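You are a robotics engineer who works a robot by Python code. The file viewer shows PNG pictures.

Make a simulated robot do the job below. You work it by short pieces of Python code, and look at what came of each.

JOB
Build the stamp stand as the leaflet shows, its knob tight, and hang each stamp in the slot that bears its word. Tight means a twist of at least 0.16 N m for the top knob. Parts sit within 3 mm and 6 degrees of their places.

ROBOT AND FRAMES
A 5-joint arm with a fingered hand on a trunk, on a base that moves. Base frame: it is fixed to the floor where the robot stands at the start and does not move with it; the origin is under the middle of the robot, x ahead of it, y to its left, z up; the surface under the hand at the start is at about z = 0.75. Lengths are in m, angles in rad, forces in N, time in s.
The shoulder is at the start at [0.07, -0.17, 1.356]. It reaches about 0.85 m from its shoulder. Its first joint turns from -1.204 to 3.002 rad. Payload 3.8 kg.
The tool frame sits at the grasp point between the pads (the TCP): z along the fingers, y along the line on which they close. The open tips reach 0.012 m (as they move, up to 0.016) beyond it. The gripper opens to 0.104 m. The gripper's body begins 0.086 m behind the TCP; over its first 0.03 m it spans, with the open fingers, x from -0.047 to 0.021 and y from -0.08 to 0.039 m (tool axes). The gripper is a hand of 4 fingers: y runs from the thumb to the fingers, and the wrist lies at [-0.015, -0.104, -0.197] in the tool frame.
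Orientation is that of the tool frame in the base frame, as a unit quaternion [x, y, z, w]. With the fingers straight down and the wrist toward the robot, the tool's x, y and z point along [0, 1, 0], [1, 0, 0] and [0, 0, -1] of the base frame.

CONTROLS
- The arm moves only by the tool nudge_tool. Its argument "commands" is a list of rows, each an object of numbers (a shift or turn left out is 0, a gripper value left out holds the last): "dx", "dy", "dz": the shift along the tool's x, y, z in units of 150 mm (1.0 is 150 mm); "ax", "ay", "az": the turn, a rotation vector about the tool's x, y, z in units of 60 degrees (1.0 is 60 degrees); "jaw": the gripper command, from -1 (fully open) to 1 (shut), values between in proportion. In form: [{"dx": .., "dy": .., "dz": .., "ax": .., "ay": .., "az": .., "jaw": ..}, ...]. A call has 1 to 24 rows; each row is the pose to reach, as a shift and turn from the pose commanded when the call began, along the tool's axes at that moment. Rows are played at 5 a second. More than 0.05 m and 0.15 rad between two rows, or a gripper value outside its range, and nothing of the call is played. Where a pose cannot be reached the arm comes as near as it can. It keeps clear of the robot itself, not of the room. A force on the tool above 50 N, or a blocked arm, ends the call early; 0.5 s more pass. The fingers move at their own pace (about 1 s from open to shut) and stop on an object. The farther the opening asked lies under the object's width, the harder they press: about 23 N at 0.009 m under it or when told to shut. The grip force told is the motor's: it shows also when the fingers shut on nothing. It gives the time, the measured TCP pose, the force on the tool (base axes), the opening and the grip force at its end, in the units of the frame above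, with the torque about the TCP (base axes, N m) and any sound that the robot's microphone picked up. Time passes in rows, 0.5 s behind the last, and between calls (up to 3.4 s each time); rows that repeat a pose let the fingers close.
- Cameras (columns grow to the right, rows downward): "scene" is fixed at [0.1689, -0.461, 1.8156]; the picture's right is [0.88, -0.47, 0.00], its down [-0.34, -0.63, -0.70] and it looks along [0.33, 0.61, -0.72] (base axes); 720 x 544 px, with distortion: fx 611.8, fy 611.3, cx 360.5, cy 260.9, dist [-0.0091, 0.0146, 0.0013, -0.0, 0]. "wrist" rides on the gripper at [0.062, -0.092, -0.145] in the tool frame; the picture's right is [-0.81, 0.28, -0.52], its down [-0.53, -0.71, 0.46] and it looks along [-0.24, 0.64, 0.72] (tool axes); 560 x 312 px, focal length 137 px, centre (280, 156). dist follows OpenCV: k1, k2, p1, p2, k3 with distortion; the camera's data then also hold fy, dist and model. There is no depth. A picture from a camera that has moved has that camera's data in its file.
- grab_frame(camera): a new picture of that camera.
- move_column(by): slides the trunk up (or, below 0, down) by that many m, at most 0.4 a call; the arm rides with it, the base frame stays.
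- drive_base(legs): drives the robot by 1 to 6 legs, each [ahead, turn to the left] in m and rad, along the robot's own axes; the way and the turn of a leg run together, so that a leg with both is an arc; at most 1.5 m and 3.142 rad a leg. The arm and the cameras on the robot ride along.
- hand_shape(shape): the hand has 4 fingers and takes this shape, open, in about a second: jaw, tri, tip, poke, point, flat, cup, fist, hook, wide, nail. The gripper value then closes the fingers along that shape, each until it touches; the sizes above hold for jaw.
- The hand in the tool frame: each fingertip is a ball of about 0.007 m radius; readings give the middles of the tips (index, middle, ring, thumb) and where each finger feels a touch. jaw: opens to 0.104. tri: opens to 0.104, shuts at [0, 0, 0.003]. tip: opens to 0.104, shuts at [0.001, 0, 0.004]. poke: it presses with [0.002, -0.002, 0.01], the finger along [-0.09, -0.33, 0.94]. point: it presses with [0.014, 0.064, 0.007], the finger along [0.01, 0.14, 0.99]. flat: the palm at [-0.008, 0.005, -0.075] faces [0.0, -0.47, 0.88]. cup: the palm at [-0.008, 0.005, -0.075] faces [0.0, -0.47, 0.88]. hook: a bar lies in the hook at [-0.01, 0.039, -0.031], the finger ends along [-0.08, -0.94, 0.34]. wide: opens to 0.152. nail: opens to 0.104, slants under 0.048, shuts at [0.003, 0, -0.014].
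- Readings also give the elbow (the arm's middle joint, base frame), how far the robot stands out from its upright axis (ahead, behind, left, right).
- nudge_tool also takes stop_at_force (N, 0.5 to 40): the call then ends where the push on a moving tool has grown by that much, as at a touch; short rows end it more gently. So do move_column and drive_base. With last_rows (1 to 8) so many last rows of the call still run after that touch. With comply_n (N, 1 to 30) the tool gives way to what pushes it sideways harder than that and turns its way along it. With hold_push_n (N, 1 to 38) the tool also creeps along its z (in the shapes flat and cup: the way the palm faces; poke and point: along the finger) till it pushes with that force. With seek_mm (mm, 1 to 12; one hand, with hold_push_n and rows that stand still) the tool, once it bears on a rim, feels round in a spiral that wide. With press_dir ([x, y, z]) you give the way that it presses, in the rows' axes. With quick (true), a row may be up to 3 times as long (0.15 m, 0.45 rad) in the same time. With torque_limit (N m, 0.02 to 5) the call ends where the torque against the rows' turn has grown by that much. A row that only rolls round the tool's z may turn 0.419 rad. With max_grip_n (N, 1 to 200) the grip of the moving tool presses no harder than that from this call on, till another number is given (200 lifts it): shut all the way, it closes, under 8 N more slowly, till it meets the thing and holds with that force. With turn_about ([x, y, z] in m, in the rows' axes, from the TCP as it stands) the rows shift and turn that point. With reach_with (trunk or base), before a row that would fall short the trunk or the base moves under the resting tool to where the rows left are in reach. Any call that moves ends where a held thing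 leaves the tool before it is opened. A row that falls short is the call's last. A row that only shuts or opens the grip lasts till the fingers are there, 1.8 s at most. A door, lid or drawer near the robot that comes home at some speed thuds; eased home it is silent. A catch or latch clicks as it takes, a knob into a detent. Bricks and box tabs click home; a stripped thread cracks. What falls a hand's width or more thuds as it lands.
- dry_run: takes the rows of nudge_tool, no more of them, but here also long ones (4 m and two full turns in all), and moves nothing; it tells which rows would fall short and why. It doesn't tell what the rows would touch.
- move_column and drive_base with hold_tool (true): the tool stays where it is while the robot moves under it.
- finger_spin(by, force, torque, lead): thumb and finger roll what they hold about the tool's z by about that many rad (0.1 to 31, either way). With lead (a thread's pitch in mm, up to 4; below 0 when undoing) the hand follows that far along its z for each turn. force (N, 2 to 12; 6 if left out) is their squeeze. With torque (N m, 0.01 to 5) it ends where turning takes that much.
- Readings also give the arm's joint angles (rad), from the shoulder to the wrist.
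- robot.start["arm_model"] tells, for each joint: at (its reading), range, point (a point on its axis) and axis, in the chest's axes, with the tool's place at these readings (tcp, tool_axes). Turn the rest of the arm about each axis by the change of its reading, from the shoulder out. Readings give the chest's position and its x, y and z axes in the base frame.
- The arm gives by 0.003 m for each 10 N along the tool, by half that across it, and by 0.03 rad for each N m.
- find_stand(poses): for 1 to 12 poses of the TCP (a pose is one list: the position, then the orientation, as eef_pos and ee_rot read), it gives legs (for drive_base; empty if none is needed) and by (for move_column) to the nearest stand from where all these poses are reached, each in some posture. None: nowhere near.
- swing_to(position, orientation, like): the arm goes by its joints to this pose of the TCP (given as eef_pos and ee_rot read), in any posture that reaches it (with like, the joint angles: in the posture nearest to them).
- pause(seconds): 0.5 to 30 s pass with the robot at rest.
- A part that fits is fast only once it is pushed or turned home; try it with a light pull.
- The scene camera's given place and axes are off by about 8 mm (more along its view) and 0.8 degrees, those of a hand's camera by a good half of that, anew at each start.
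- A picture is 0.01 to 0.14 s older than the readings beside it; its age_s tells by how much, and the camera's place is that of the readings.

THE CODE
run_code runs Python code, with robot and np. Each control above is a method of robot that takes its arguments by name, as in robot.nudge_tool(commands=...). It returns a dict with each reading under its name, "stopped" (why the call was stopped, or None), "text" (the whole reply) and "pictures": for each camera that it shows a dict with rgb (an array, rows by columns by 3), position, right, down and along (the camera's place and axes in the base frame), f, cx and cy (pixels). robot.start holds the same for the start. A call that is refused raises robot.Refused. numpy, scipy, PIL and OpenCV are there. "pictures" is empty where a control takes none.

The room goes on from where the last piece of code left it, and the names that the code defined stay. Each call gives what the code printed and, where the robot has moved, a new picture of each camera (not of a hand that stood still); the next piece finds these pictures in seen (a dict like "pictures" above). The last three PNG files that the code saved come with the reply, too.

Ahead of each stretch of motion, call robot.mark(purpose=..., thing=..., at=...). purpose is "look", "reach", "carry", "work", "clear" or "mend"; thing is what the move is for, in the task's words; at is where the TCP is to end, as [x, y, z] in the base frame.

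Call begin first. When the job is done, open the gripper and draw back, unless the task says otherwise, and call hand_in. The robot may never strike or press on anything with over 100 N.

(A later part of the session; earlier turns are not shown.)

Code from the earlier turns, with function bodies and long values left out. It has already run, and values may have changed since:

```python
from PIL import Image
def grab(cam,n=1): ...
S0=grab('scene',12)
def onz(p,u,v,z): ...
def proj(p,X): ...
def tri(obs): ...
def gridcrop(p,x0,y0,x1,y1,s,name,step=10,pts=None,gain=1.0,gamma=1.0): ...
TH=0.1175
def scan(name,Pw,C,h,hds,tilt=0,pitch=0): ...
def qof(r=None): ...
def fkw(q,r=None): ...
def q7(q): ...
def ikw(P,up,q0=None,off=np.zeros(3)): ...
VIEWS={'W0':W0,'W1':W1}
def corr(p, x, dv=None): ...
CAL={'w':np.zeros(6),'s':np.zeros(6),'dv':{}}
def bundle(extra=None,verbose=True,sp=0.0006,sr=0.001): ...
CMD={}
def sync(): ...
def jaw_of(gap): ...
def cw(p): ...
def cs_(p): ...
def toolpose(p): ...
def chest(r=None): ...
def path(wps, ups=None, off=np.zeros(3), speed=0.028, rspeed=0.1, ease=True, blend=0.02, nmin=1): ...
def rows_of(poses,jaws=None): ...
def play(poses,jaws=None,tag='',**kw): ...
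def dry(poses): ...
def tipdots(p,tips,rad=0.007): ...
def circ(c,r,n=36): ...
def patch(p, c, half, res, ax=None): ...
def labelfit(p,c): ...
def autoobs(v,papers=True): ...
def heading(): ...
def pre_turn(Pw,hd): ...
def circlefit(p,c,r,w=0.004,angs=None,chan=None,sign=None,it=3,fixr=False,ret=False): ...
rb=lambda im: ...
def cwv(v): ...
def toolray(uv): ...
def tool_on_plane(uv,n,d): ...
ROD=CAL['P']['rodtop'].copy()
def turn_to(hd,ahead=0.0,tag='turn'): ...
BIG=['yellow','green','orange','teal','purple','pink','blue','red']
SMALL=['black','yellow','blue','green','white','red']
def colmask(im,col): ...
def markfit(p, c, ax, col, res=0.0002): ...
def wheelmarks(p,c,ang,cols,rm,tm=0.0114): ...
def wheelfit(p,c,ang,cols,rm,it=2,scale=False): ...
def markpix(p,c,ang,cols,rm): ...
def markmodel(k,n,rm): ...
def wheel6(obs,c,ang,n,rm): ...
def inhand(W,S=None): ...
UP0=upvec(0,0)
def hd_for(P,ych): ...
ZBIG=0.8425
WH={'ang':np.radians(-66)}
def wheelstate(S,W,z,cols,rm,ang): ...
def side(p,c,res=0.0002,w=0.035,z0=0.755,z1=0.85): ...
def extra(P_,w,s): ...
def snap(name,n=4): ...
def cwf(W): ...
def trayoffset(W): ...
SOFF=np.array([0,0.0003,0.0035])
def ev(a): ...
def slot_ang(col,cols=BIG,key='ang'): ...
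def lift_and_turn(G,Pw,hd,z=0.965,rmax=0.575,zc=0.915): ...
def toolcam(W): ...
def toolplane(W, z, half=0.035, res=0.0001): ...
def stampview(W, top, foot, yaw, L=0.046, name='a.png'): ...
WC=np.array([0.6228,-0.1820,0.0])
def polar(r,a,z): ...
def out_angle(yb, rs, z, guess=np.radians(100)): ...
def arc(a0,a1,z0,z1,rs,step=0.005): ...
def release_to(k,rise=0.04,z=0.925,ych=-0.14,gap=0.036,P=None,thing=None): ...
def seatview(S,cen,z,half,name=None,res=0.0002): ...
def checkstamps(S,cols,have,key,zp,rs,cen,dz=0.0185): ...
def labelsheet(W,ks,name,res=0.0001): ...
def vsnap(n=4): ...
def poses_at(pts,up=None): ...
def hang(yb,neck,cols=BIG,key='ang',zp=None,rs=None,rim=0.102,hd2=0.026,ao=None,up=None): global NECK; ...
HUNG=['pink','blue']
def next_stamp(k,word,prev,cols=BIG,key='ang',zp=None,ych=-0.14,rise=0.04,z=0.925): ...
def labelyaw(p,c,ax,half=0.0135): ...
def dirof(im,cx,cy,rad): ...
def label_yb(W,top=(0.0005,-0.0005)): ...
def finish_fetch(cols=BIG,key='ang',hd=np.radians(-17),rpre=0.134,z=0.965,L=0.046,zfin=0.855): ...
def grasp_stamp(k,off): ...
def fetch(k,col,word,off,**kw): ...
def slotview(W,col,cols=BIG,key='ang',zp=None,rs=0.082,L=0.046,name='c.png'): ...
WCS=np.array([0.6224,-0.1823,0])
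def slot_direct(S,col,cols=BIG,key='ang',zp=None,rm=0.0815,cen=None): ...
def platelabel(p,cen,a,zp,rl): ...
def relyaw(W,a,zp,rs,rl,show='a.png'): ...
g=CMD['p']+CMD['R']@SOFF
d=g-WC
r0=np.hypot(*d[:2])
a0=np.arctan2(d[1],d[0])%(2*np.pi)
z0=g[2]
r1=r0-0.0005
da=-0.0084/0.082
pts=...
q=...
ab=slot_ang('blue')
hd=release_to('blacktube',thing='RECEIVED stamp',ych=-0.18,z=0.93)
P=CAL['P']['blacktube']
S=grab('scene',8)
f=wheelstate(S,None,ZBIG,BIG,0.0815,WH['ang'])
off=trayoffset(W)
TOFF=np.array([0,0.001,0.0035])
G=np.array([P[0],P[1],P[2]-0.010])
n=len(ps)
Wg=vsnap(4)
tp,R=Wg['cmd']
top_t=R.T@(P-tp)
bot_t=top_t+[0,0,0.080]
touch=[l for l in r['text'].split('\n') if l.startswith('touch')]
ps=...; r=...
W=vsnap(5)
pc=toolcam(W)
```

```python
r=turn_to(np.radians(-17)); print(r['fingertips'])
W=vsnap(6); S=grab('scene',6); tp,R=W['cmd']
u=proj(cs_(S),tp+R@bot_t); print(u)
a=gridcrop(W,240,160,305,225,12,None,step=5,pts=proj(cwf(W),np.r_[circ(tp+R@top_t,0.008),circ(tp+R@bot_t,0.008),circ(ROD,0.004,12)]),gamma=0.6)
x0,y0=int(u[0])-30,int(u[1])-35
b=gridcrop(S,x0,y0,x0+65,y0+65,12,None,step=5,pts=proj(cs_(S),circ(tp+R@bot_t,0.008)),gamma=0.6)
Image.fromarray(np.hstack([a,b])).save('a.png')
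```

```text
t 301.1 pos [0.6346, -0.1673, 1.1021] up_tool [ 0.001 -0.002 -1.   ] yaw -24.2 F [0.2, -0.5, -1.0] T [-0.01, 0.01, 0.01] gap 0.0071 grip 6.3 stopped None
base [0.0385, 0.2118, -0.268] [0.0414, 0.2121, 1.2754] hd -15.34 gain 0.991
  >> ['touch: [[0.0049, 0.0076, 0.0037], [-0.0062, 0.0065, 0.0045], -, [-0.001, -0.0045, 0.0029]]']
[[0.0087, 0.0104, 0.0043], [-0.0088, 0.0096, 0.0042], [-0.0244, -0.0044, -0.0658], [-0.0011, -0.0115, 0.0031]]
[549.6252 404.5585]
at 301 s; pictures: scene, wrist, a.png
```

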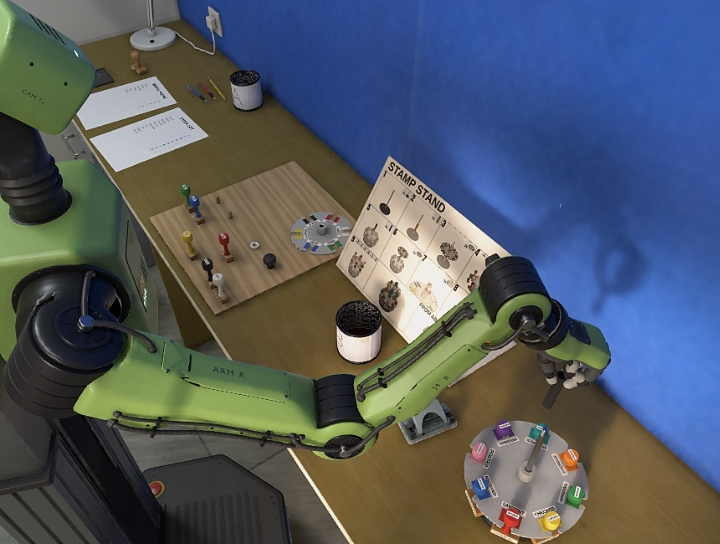

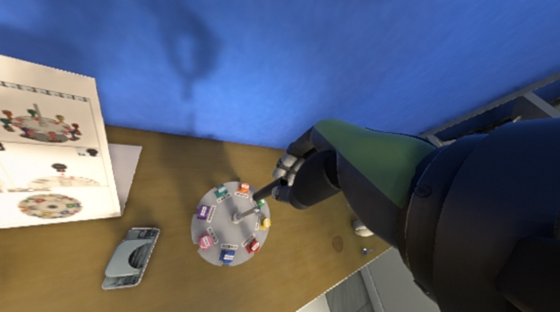

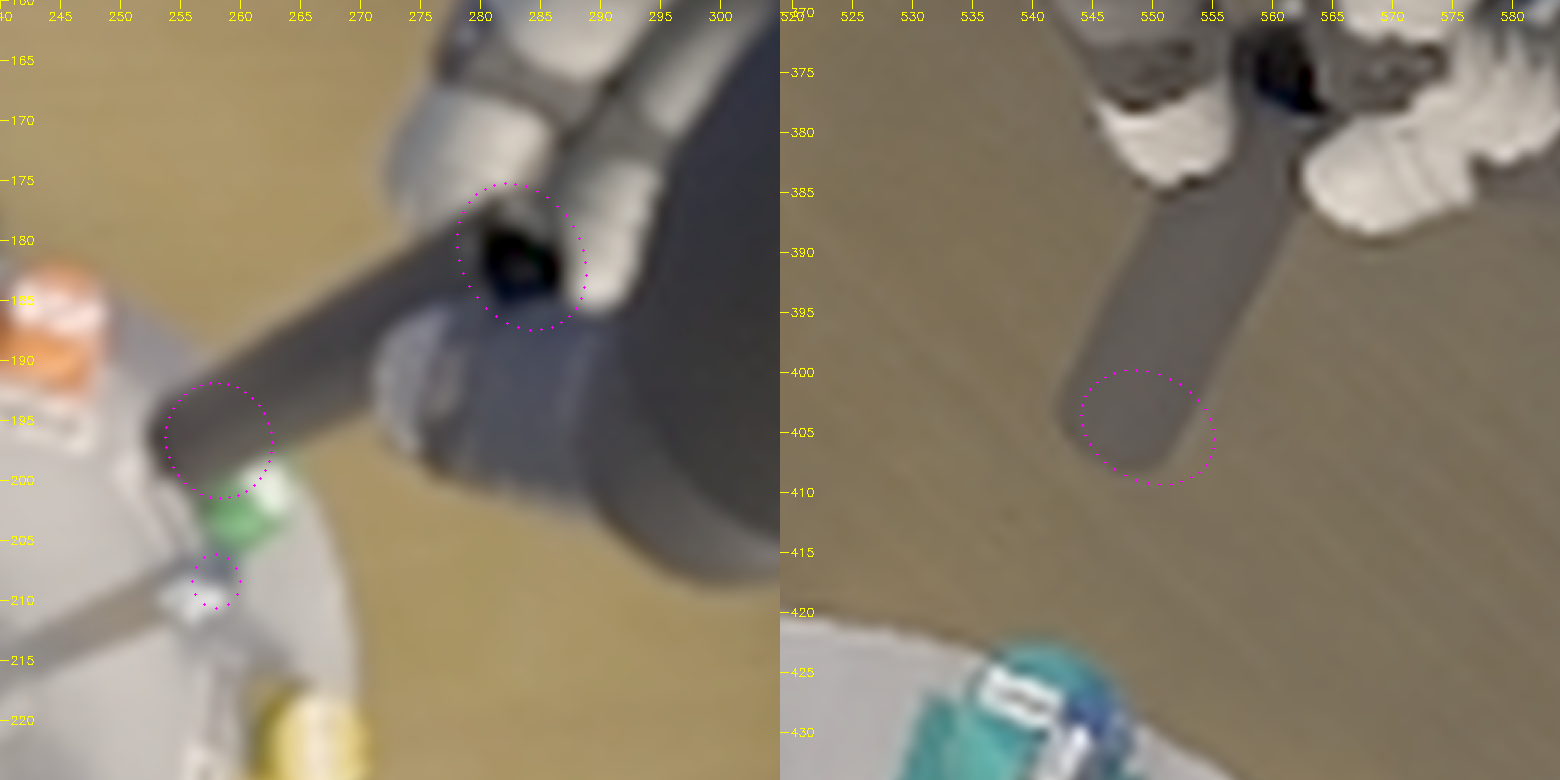

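```python
b1=tool_on_plane((256.4,196.0),[0,0,1],0.0735); X,e=tri([(cwf(W),(256.4,196.0)),(cs_(S),(547.5,403.8))]); b2=R.T@(X-tp); t1=tool_on_plane((283.3,181.3),[0,0,1],-0.0065); print(b1,b2,e,t1)
bot=(b1+b2)/2; ax=(t1-bot)/np.linalg.norm(t1-bot); print(ax)
ps=path([ROD+[0,0,0.02],ROD+[0,0,0.007]],ax,bot,speed=0.015)
r=play(ps,None,'over rod black')
W=vsnap(6); S=grab('scene',6); tp,R=W['cmd']
a=gridcrop(W,230,170,290,220,13,None,step=5,pts=proj(cwf(W),np.r_[circ(tp+R@bot,0.0075),circ(ROD,0.004,12)]),gamma=0.6)
b=gridcrop(S,520,400,570,450,13,None,step=5,pts=proj(cs_(S),np.r_[circ(tp+R@bot,0.0075),circ(ROD,0.004,12)]),gamma=0.6)
Image.fromarray(np.hstack([a,b])).save('a.png')
```

```text
[0.0034 0.0004 0.0735] [0.003  0.0002 0.0756] [array([-0.3,  0.6]), array([ 0.7, -0.2])] [ 0.0003  0.0007 -0.0065]
[-0.0355  0.0055 -0.9994]
t 302.3 pos [0.6213, -0.1821, 1.0729] up_tool [-0.039  0.001 -0.999] yaw -24.3 F [-0.4, 0.0, 0.5] T [0.01, 0.01, 0.01] gap 0.0052 grip 6.2 stopped None
  >> ['touch: [[0.0047, 0.0086, 0.0039], [-0.0057, 0.0076, 0.0047], -, [-0.0018, -0.0053, 0.0031]]']
at 302 s; pictures: scene, wrist, a.png
```

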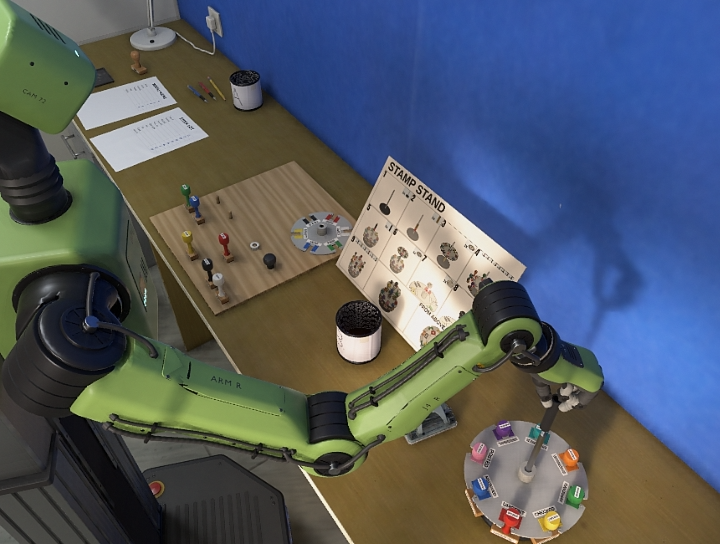

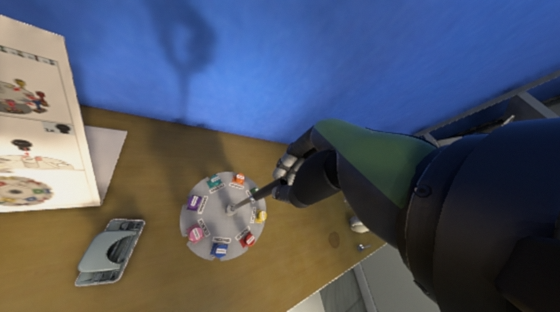

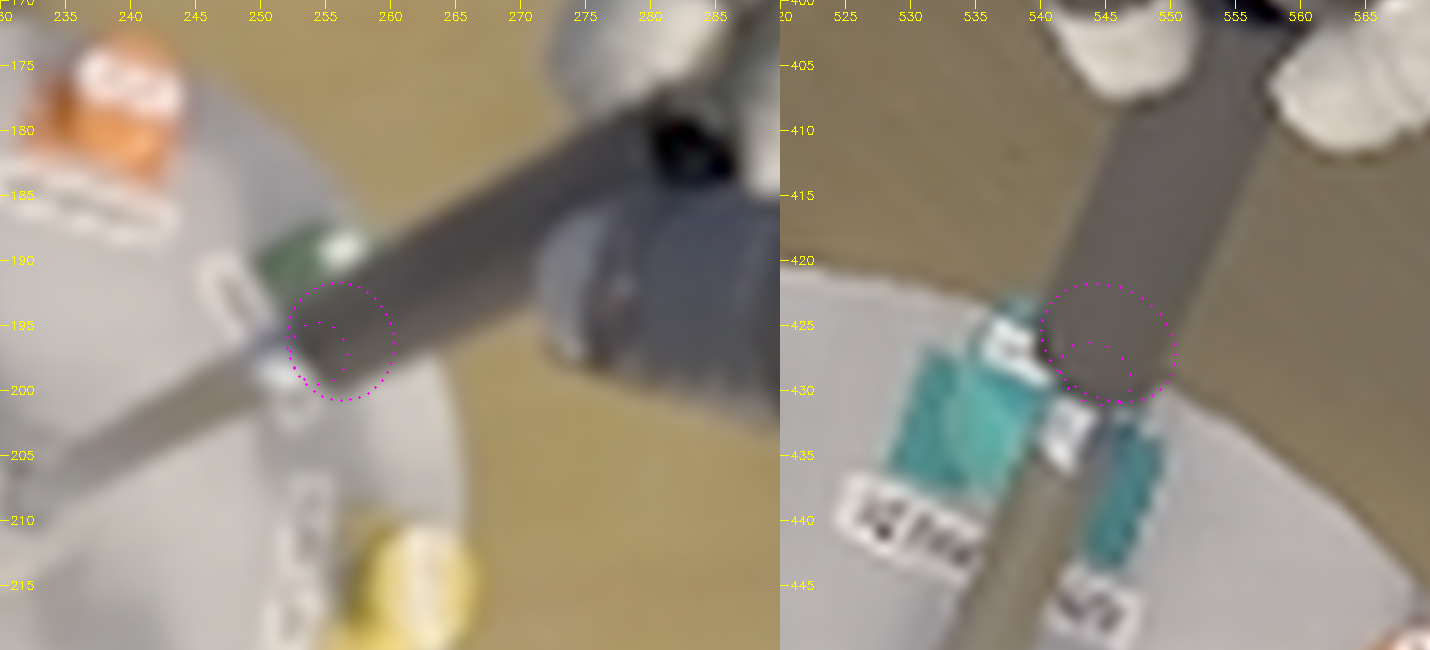

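```python
sh=np.array([0.0002,-0.0012,0]); gp=t1-0.010*ax
ps=path([ROD+sh+[0,0,0.004],ROD+sh+[0,0,-0.025]],ax,bot,speed=0.005,ease=False,blend=0.002)
r=play(ps,None,'thread black',stop_at_force=3.0); print('bottom',CMD['p']+CMD['R']@bot)
if not r['stopped']:
    g=CMD['p']+CMD['R']@gp; print(g)
    ps=path([[WC[0],WC[1]-0.0002,g[2]-0.03],[WC[0],WC[1]-0.0002,0.928]],[ax,UP0],gp,speed=0.008,ease=False,blend=0.004)
    r=play(ps,None,'down black',stop_at_force=3.5); print('gp',CMD['p']+CMD['R']@gp)
W=vsnap(4); S=grab('scene',4)
Image.fromarray(np.hstack([gridcrop(W,230,130,330,230,7,None,gamma=0.7),gridcrop(S,480,390,590,500,700/110,None,gamma=0.7)])).save('a.png')
```

```text
t 304.2 pos [0.6222, -0.1836, 1.0426] up_tool [-0.037  0.005 -0.999] yaw -24.9 F [0.2, 0.0, 0.0] T [0.02, 0.02, 0.02] gap 0.006 grip 6.6 stopped None
  >> ['touch: [[0.0046, 0.0083, 0.0036], [-0.0065, 0.0067, 0.0043], -, [-0.0001, -0.0054, 0.0036]]']
bottom [ 0.623  -0.1829  0.9671]
[ 0.623  -0.1829  1.0382]
t 309.2 pos [0.6214, -0.1822, 0.9388] up_tool [-0.002 -0.001 -1.   ] yaw -27.1 F [2.1, -0.5, 0.1] T [-0.04, -0.03, -0.01] gap 0.0067 grip 9.4 stopped stopped in row 14: the force on the tool changed by as much as was asked; the commanded pose now lies on the row's line, as far along as the tool got
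  >> ['touch: [[0.0064, 0.0081, 0.0041], [-0.0051, 0.0066, 0.0078], -, [-0.0002, -0.0048, 0.003]]', "stopped in row 14: the force on the tool changed by as much as was asked; the commanded pose now lies on the row's line, as far along as the tool got"]
gp [ 0.6224 -0.1819  0.9345]
at 309 s; pictures: scene, wrist, a.png
```

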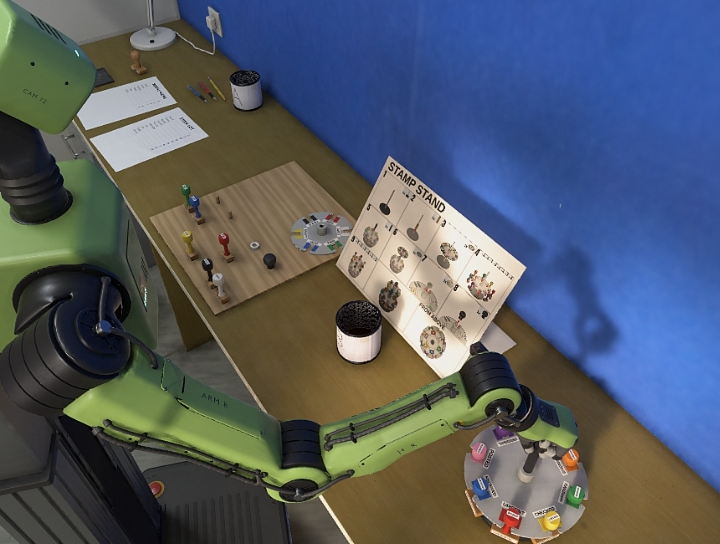

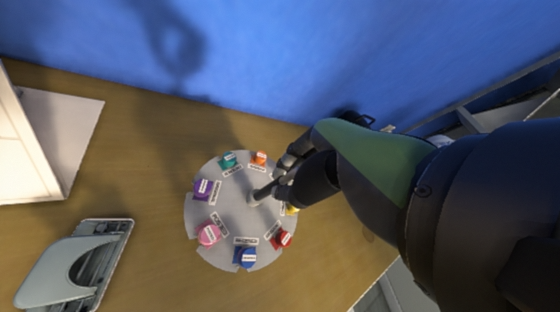

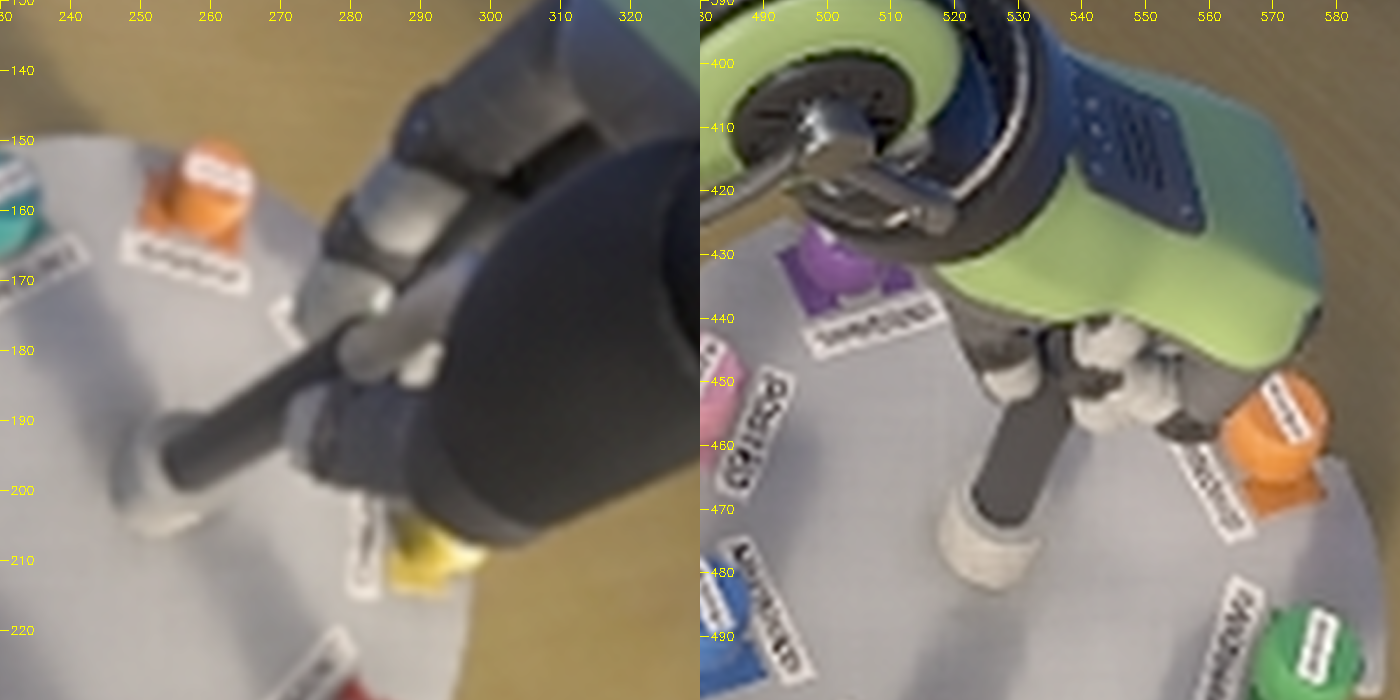

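```python
hd=release_to('smallhub',thing='black tube',ych=-0.17,rise=0.095,z=1.02,gap=0.046)
H2=CAL['P']['smallhub'].copy(); robot.mark(purpose='reach',thing='small wheel',at=[float(H2[0]),float(H2[1]),0.78])
turn_to(hd); S=grab('scene',4); gridcrop(S,450,400,610,544,6,'c.png')
ps=path([[H2[0]-0.01,H2[1],0.88],[H2[0],H2[1],0.815]],UP0,SOFF,speed=0.03,blend=0.04); dry(ps)
r=play(ps,jaw_of(0.042),'pre small')
W=vsnap(6); Wsm=W; p=cwf(W)
im,_,_=patch(p,[H2[0],H2[1],0.7646],0.09,0.00016); Image.fromarray(np.clip(im*1.3,0,255).astype(np.uint8)).save('b.png')
gridcrop(W,200,130,340,270,8,'a.png',pts=proj(p,circ(H2,0.0125)))
```

```text
t 313.5 pos [0.5413, -0.0747, 1.0199] up_tool [-0.002  0.003 -1.   ] yaw -12.7 F [-0.7, 0.1, -0.4] T [0.02, 0.0, -0.02] gap 0.046 grip 0.0 stopped None
t 316.9 pos [0.5145, 0.5375, 1.0194] up_tool [-0.003  0.003 -1.   ] yaw 51.7 F [0.1, 0.8, -0.5] T [0.02, 0.0, 0.0] gap 0.046 grip 0.1 stopped None
base [0.0434, 0.212, 0.86] [0.0417, 0.212, 1.2754] hd 49.16 gain 1.026
dry: every row is in reach
t 319.1 pos [0.6123, 0.5901, 0.8183] up_tool [ 0.  0. -1.] yaw 45.1 F [0.3, 0.1, 0.3] T [0.0, -0.03, 0.02] gap 0.0416 grip 0.1 stopped None
at 319 s; pictures: scene, wrist, c.png, b.png, a.png
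```

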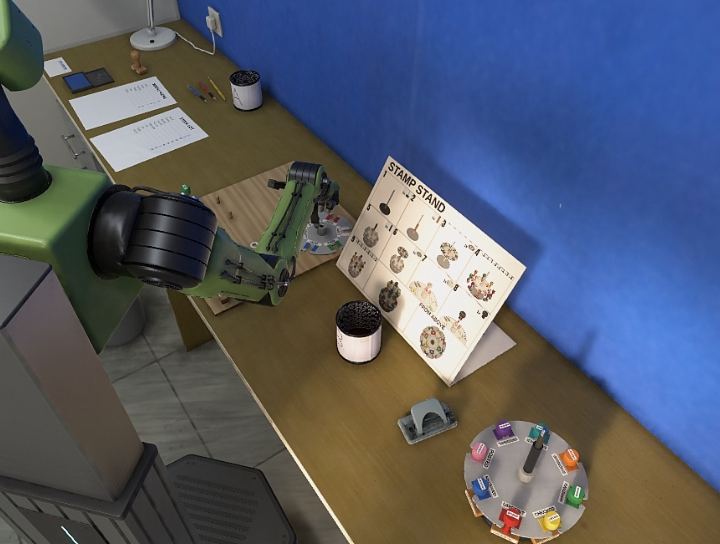

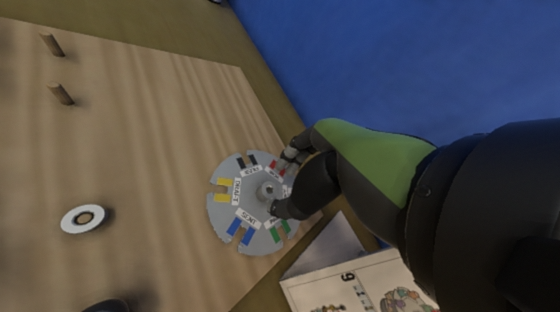

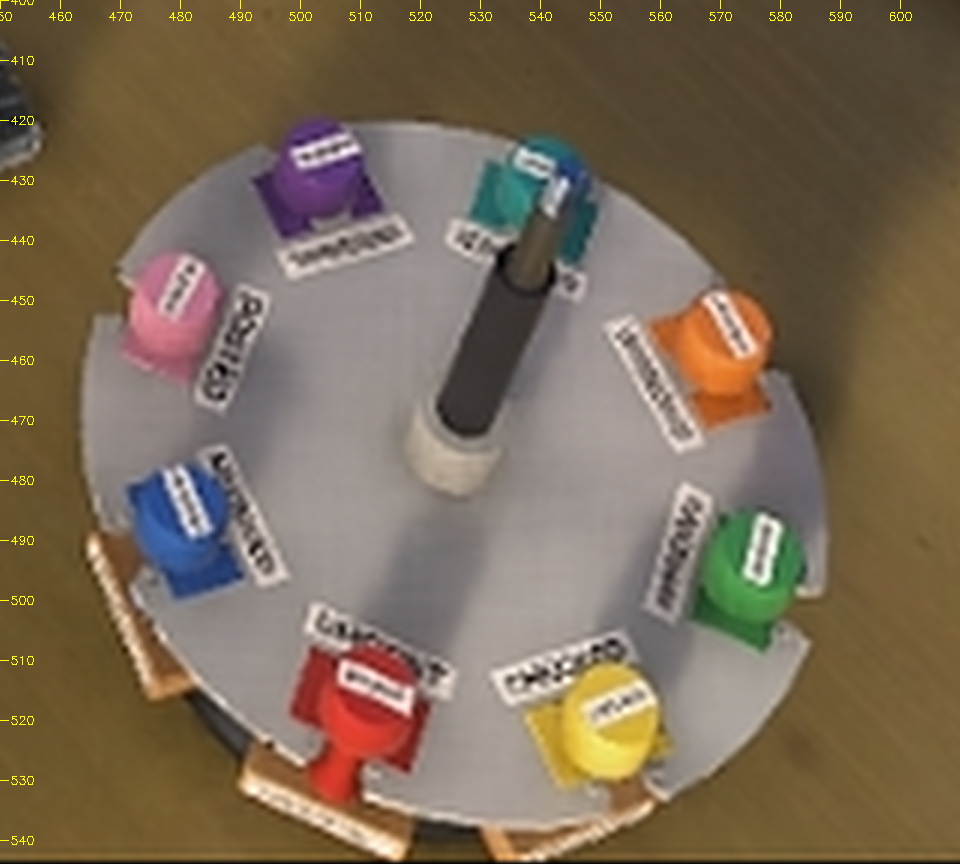

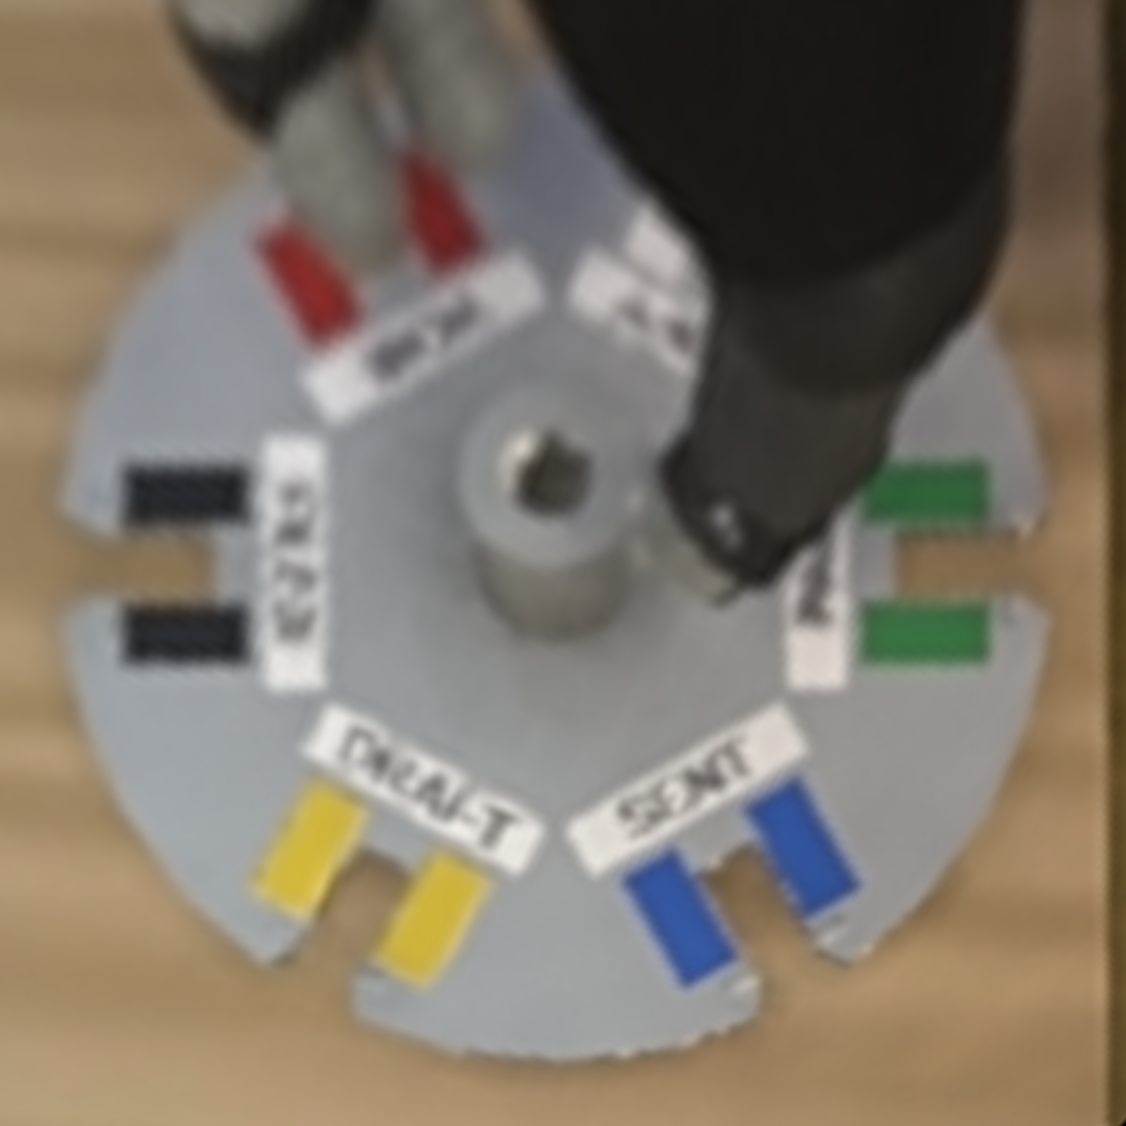

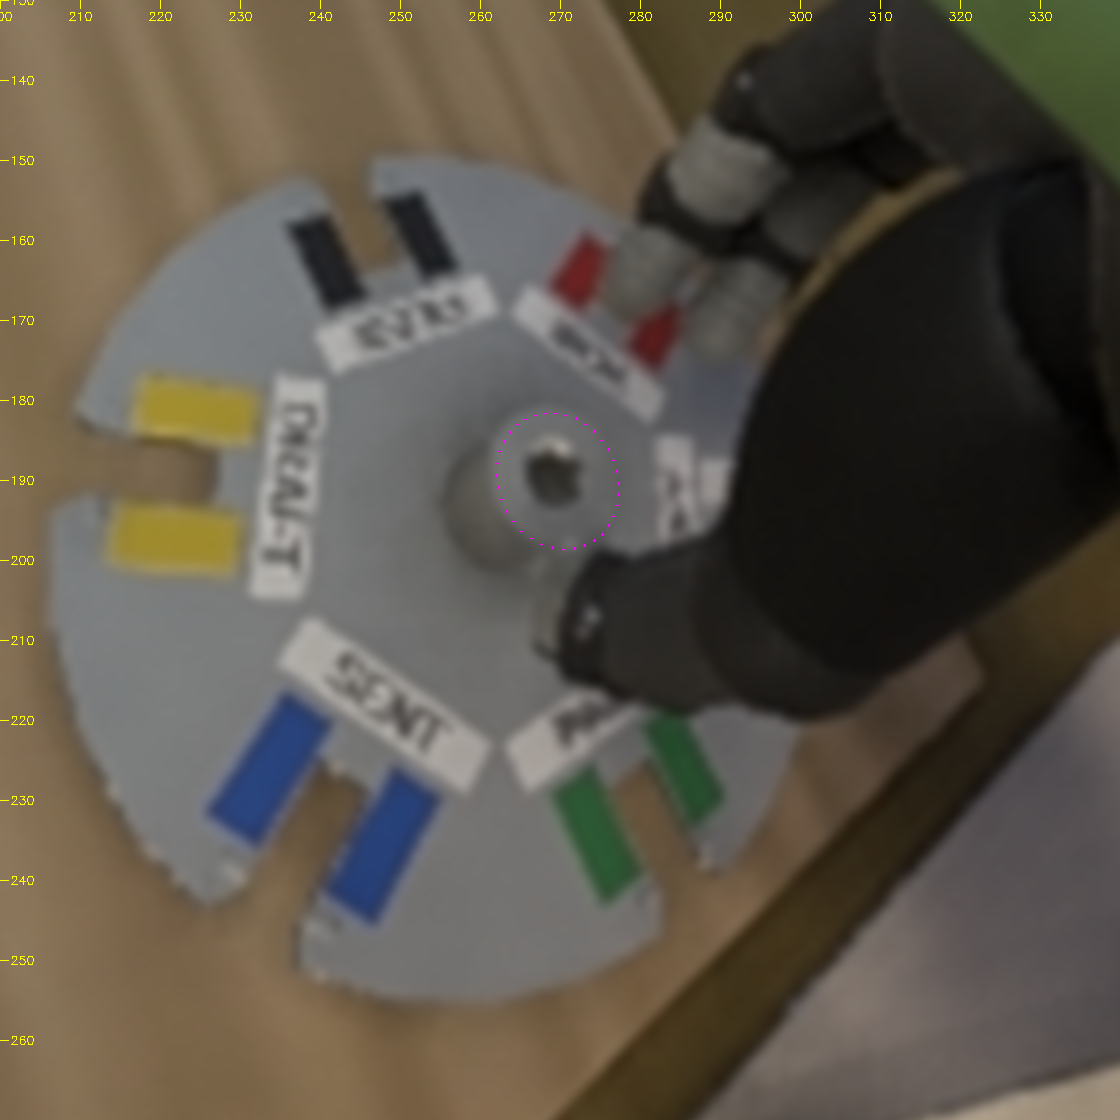

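```python
RM2=0.0595; RS2=0.0602
f=wheelfit(cwf(Wsm),[H2[0],H2[1],0.7646],TH+np.pi/2,SMALL,RM2,it=3,scale=True); print(f[:5]); cs=f[0]
G=np.array([cs[0],cs[1],0.7646+0.0135]); HOFF=np.array([0,0.0,0.0035])
ps=path([G],UP0,HOFF,speed=0.016); n=len(ps)
r=play(ps+[ps[-1]]*3,[jaw_of(0.036)]*(n+1)+[1.0,1.0],'grasp small',max_grip_n=12); print(r['fingertips'])
Wg=vsnap(4); tp,R=Wg['cmd']; c_t=R.T@(cs-tp); e_t=R.T@ev(f[1])
def inhand2(W,S=None):
    tp,R=W['cmd']; R=toolpose(W)[1]; c=tp+R@c_t; e=R@e_t; ang=np.arctan2(e[1],e[0]); p=cwf(W)
    f=wheelfit(p,c,ang,SMALL,RM2,it=3); ow=(p,{k:proj(p,X) for k,X in f[5].items()})
    cc,Rw,e,n=wheel6([ow],c,f[1],6,RM2); print('wrist only',R.T@(cc-tp),R.T@Rw[:,2],round(e,2),n,'world',cc,Rw[:,2],'ang %.1f'%np.degrees(f[1]))
    out=(R.T@(cc-tp),R.T@Rw)
    if S is not None:
        g=wheelfit(cs_(S),cc,f[1],SMALL,RM2,it=3)
        if g:
            os_=(cs_(S),{k:proj(cs_(S),X) for k,X in g[5].items()}); print('scene flat',g[0],g[3])
            c2,R2,e,n=wheel6([os_,ow],cc,f[1],6,RM2); print('both',c2,R2[:,2],round(e,2),n,'tool',R.T@(c2-tp),R.T@R2[:,2])
    return out
inhand2(Wg)
touch=[l for l in r['text'].split('\n') if l.startswith('touch')]
if touch and touch[0].count('[')==4:
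    robot.mark(purpose='carry',thing='small wheel',at=[float(WC[0]),float(WC[1]),0.965])
    T=pre_turn([WC[0],WC[1],1.06],np.radians(-17)); d=T-chest()[0]; d[2]=0; T=T-d/np.linalg.norm(d)*0.05
    ps=path([G+[0,0,0.03],G+[-0.03,0,0.13],T],UP0,HOFF,speed=0.028,blend=0.04); dry(ps); print(T)
    r=play(ps,None,'lift small'); print(r['fingertips']); inhand2(vsnap(4))
```

```text
(array([0.6112, 0.5935, 0.7646]), np.float64(1.6901901557314793), np.float64(0.9934733297470132), 9, np.float64(0.00031895977946728163))
t 322.7 pos [0.6111, 0.5941, 0.7807] up_tool [ 0.004  0.    -1.   ] yaw 45.2 F [0.8, 0.6, 0.2] T [0.01, -0.01, 0.0] gap 0.0174 grip 12.4 stopped None
  >> ['mean force: [-0.04, 0.05, -0.01]', 'touch: [[0.006, 0.0098, 0.0033], [-0.0065, 0.0114, 0.0032], -, [-0.0007, -0.0115, 0.0029]]']
[[0.0089, 0.0139, 0.004], [-0.0082, 0.0163, 0.0037], [-0.0253, -0.0041, -0.0651], [0.0001, -0.016, 0.0032]]
wrist only [-0.0015  0.0001  0.0165] [-0.0051  0.0114 -0.9999] 0.31 8 world [0.6123 0.5925 0.7651] [0.0153 0.002  0.9999] ang 98.7
dry: every row is in reach
[0.5954 0.5576 1.06  ]
t 325.6 pos [0.5963, 0.5571, 1.0633] up_tool [-0.001  0.003 -1.   ] yaw 41.8 F [0.4, 0.2, -2.5] T [-0.02, -0.02, 0.0] gap 0.0174 grip 11.7 stopped None
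  >> ['touch: [[0.0057, 0.0105, 0.0044], [-0.0081, 0.0125, 0.0033], -, [-0.0012, -0.0115, 0.0025]]']
[[0.0089, 0.0139, 0.004], [-0.0095, 0.0172, 0.0032], [-0.0253, -0.0041, -0.0651], [0.0001, -0.016, 0.0032]]
wrist only [-0.0017 -0.0002  0.0161] [-0.0142  0.0118 -0.9998] 0.29 8 world [0.5964 0.5562 1.0473] [ 0.0178 -0.0041  0.9998] ang 94.8
at 326 s; pictures: scene, wrist
```

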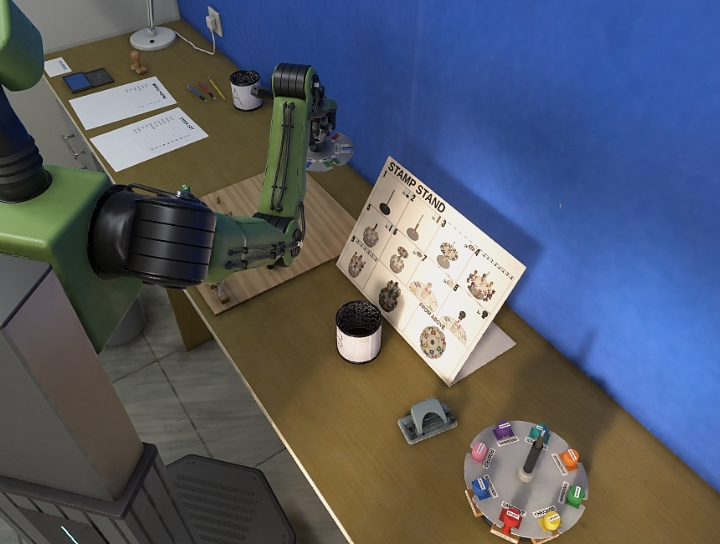

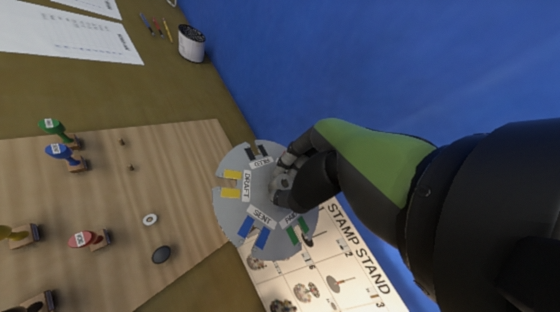

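```python
C=chest()[0][:2]; hh=chest()[0][2]
print('orange at',np.degrees(slot_ang('orange')))
for z in (1.06,1.015,0.965): scan('rod %.2f'%z,[WC[0],WC[1],z],C,hh,[-17,-8,-4,0,3])
r=turn_to(np.radians(-6)); print(r['fingertips'])
W=vsnap(5); S=grab('scene',4); ct,Rt=inhand2(W,S)
```

```text
orange at -10.690613936229045
rod 1.06 h 1.2754
   hd -17 yaw -26 q [ 0.86  0.09  1.5  -1.72  0.1 ] sv 0.106 elbow z 1.08 [ 0.67 -0.21 -0.22]
   hd -8 yaw -37 q [ 0.78  0.3   1.63 -1.81  0.35] sv 0.101 elbow z 1.07 [ 0.63 -0.31 -0.22]
   hd -4 yaw -42 q [ 0.75  0.39  1.67 -1.86  0.48] sv 0.099 elbow z 1.07 [ 0.61 -0.35 -0.22]
   hd 0 yaw -49 q [ 0.71  0.49  1.69 -1.92  0.63] sv 0.095 elbow z 1.07 [ 0.58 -0.39 -0.22]
   hd 3 yaw -55 q [ 0.69  0.56  1.71 -1.97  0.75] sv 0.092 elbow z 1.07 [ 0.56 -0.42 -0.22]
rod 1.01 h 1.2754
   hd -17 yaw -26 q [ 0.78  0.09  1.48 -1.62  0.11] sv 0.106 elbow z 1.05 [ 0.67 -0.21 -0.26]
   hd -8 yaw -37 q [ 0.69  0.29  1.61 -1.71  0.38] sv 0.101 elbow z 1.04 [ 0.63 -0.31 -0.26]
   hd -4 yaw -42 q [ 0.66  0.38  1.65 -1.76  0.52] sv 0.098 elbow z 1.04 [ 0.61 -0.35 -0.26]
   hd 0 yaw -49 q [ 0.62  0.48  1.68 -1.82  0.67] sv 0.094 elbow z 1.05 [ 0.58 -0.39 -0.26]
   hd 3 yaw -55 q [ 0.59  0.55  1.69 -1.87  0.8 ] sv 0.090 elbow z 1.05 [ 0.56 -0.42 -0.26]
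rod 0.96 h 1.2754
   hd -17 yaw -26 q [ 0.7   0.09  1.44 -1.49  0.12] sv 0.105 elbow z 1.04 [ 0.67 -0.21 -0.31]
   hd -8 yaw -36 q [ 0.61  0.29  1.56 -1.58  0.39] sv 0.101 elbow z 1.03 [ 0.63 -0.31 -0.31]
   hd -4 yaw -41 q [ 0.57  0.37  1.6  -1.63  0.54] sv 0.097 elbow z 1.03 [ 0.61 -0.35 -0.31]
   hd 0 yaw -48 q [ 0.53  0.46  1.63 -1.69  0.7 ] sv 0.093 elbow z 1.03 [ 0.58 -0.39 -0.31]
   hd 3 yaw -54 q [ 0.5   0.53  1.65 -1.74  0.83] sv 0.088 elbow z 1.03 [ 0.56 -0.42 -0.31]
t 328.8 pos [0.6443, -0.0409, 1.0629] up_tool [ 0.  0. -1.] yaw -12.8 F [0.1, -0.9, -1.9] T [0.02, -0.01, -0.02] gap 0.0173 grip 11.9 stopped None
base [0.044, 0.2145, -0.095] [0.0417, 0.2119, 1.2754] hd -5.51 gain 1.001
  >> ['touch: [[0.0073, 0.01, 0.0046], [-0.0083, 0.0117, 0.0026], -, [-0.0027, -0.011, 0.0029]]']
[[0.0089, 0.0139, 0.004], [-0.0095, 0.0172, 0.0032], [-0.0253, -0.0041, -0.0651], [0.0001, -0.016, 0.0032]]
wrist only [-0.0021 -0.0001  0.0164] [-0.0155  0.0136 -0.9998] 0.3 8 world [ 0.6436 -0.0427  1.0464] [ 0.01   -0.0198  0.9998] ang 41.1
scene flat [ 0.6437 -0.043   1.0464] 4
both [ 0.6438 -0.0429  1.046 ] [ 0.0071 -0.0169  0.9998] 0.28 12 tool [-0.0022  0.0001  0.0168] [-0.0132  0.0101 -0.9999]
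at 329 s; pictures: scene, wrist
```

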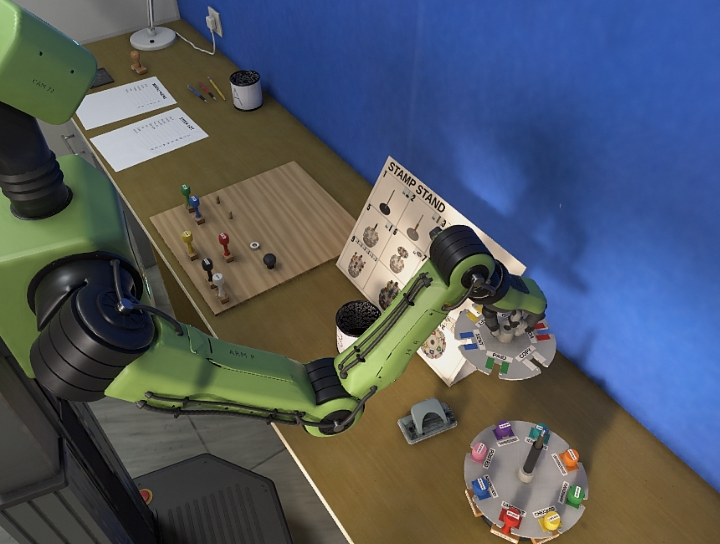

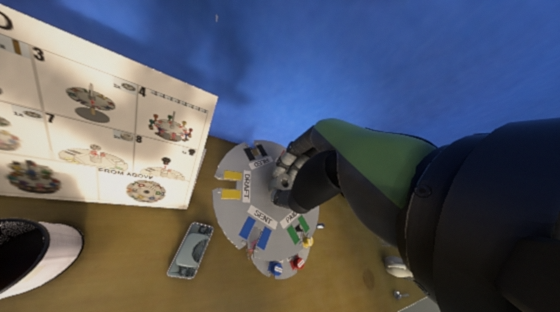

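```python
nt=np.array([-0.008,0.005,-1.0]); nt/=np.linalg.norm(nt); bore=np.array([-0.0019,0.0,0.0195]); RODT=np.array([WC[0],WC[1],0.9922])
ps=path([RODT+[0,0.01,0.035],RODT+[0,0,0.008]],nt,bore,speed=0.025,blend=0.02); dry(ps)
r=play(ps,None,'over rod small')
W=vsnap(5); S=grab('scene',4); ct,Rt=inhand2(W,S); b2=ct+[0,0,0.003]; print(b2)
if np.linalg.norm(b2[:2]-bore[:2])<0.001:
    ps=path([RODT+[0,0,-0.055]],nt,bore,speed=0.005,ease=False)
    r=play(ps,None,'down small',stop_at_force=3.5); print('bore',CMD['p']+CMD['R']@bore)
    W=vsnap(5); S=grab('scene',4); ct,Rt=inhand2(W,S)
Image.fromarray(np.hstack([gridcrop(W,230,130,330,230,7,None,gamma=0.7),gridcrop(S,460,370,620,530,700/160,None,gamma=0.7)])).save('a.png')
```

```text
dry: every row is in reach
t 331.1 pos [0.6238, -0.179, 1.0199] up_tool [-0.008  0.012 -1.   ] yaw -38.3 F [-0.1, -0.4, -1.7] T [-0.01, 0.0, 0.03] gap 0.0179 grip 11.9 stopped None
  >> ['touch: [[0.0066, 0.0096, 0.0038], [-0.0082, 0.0119, 0.0032], -, [-0.0017, -0.0113, 0.0032]]']
wrist only [-0.0023 -0.      0.0165] [ 0.0056  0.0021 -1.    ] 0.31 8 world [ 0.6226 -0.1823  1.0032] [0.0022 0.0165 0.9999] ang 16.1
scene flat [ 0.6212 -0.183   1.0032] 7
both [ 0.6223 -0.1828  1.0021] [-0.003   0.019   0.9998] 0.42 15 tool [-0.0028  0.      0.0176] [ 0.0043 -0.0035 -1.    ]
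[-0.0023 -0.      0.0195]
t 334.3 pos [0.6236, -0.1808, 0.9625] up_tool [-0.007  0.005 -1.   ] yaw -37.7 F [2.2, 0.4, -0.5] T [0.02, 0.0, 0.02] gap 0.0176 grip 12.0 stopped stopped in row 13: the force on the tool changed by as much as was asked; the commanded pose now lies on the row's line, as far along as the tool got
  >> ['touch: [[0.0063, 0.0097, 0.004], [-0.0085, 0.0121, 0.0028], -, [0.0001, -0.0098, 0.003]]', "stopped in row 13: the force on the tool changed by as much as was asked; the commanded pose now lies on the row's line, as far along as the tool got"]
bore [ 0.623  -0.1821  0.9438]
wrist only [-0.0015  0.0003  0.0159] [ 0.0005  0.0024 -1.    ] 0.16 7 world [ 0.6235 -0.182   0.9474] [0.0026 0.007  1.    ] ang 15.6
scene flat [ 0.6225 -0.1819  0.9474] 6
both [ 0.6233 -0.1819  0.9468] [-0.0064 -0.0066  1.    ] 0.26 13 tool [-0.0015  0.0002  0.0164] [-0.0158  0.0036 -0.9999]
at 334 s; pictures: scene, wrist, a.png
```

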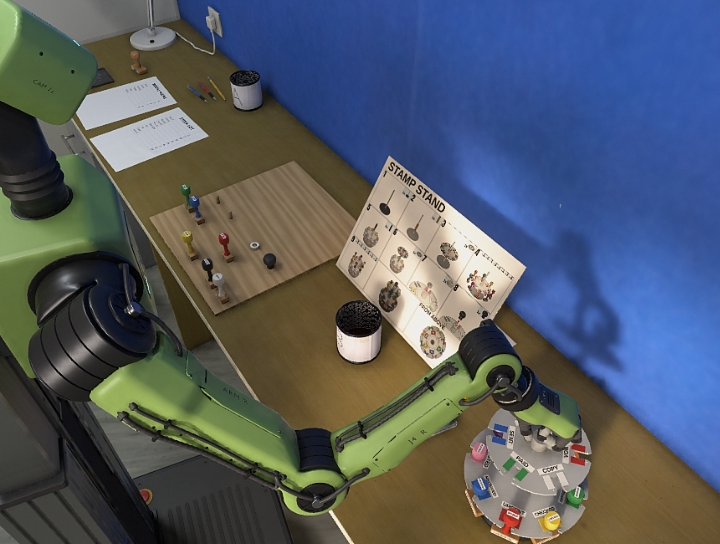

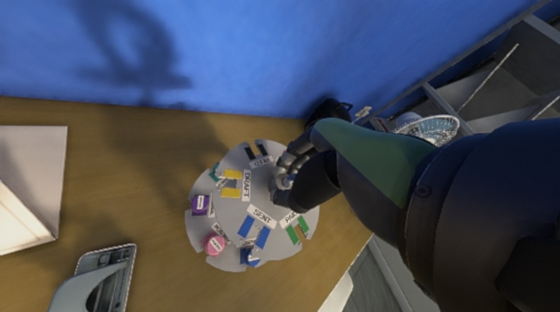

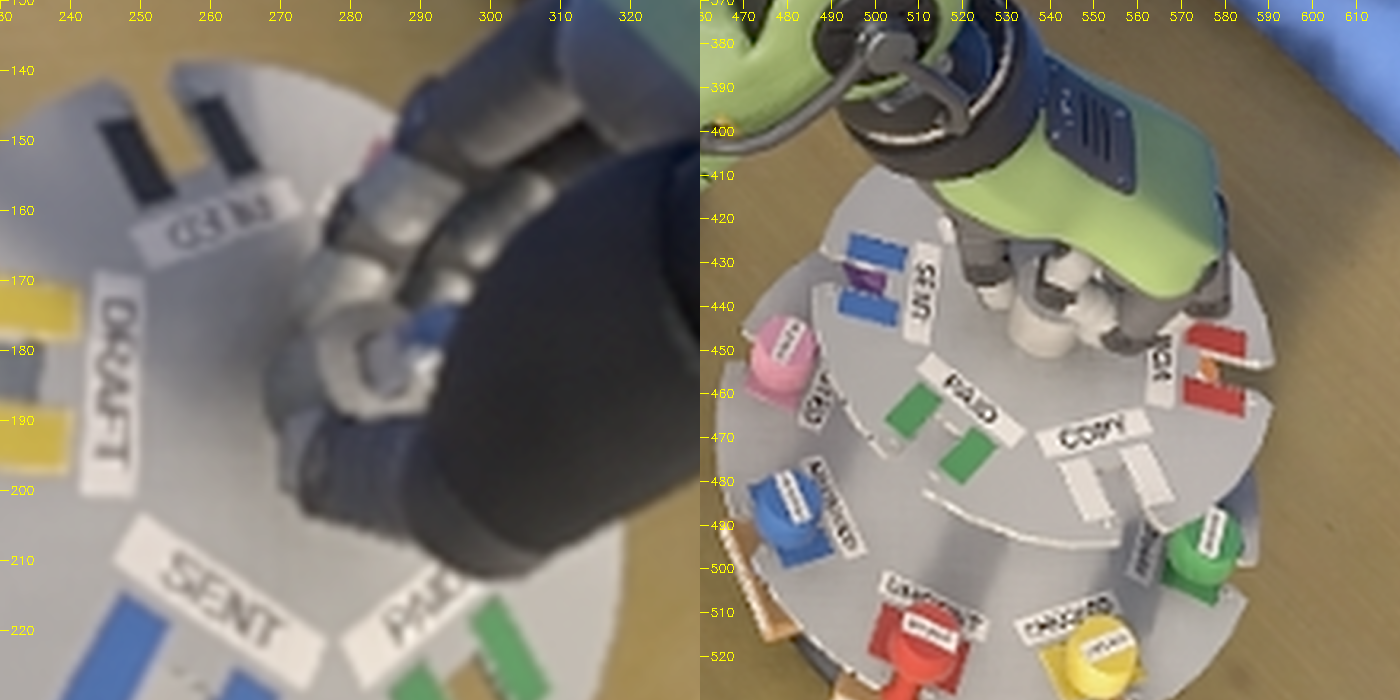

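```python
ZSM=0.9472; WH['ang2']=np.radians(15.6)
PWs=CAL['P']['washer']; ims=[]
for W in (Wsm,VIEWS['W24'],VIEWS['W3']):
    p=cwf(W) if 'cmd' in W else cw(W); u=proj(p,PWs); h=32 if W is Wsm else 16
    ims.append(gridcrop(W,u[0]-h,u[1]-h,u[0]+h,u[1]+h,256/h,None,step=0,pts=proj(p,np.r_[circ(PWs,0.011),circ(PWs*[1,1,0]+[0,0,0.7624],0.011)]),gamma=0.7)[:512,:512])
Image.fromarray(np.hstack(ims)).save('a.png')
KN=onz(cs_(S0),270.3,266.3,0.7624); print(KN)
cands=[(k,np.linalg.norm(cw(W)['position']-KN)) for k,W in VIEWS.items() if k[0]=='W' and 5<proj(cw(W),KN)[0]<400 and 5<proj(cw(W),KN+[0,0,.02])[1]<295 and (KN-W['position'])@W['along']>0]
cands.sort(key=lambda x:x[1]); print(cands[:12])
ims=[side(cw(VIEWS[k]),KN,w=0.03,z0=0.745,z1=0.825) for k,_ in cands[:4]]+[side(cs_(S0),KN,w=0.03,z0=0.745,z1=0.825)]
Image.fromarray(np.hstack(ims)).save('b.png')
```

```text
[0.4518 0.5429 0.7624]
[('W54', np.float64(0.27386722999447183)), ('W44', np.float64(0.28462550339386655)), ('W24', np.float64(0.31273289948652616)), ('W53', np.float64(0.3475898463152323)), ('W31', np.float64(0.35564635306479686)), ('W43', np.float64(0.35718448057025703)), ('W71', np.float64(0.3578398407105453)), ('W23', np.float64(0.3788266371078729)), ('W1', np.float64(0.44231219773726516)), ('W80', np.float64(0.44787955982155886))]
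elev 44.0 elev 42.0 elev 36.0 elev 58.0 elev 44.0
at 334 s; pictures: a.png, b.png
```

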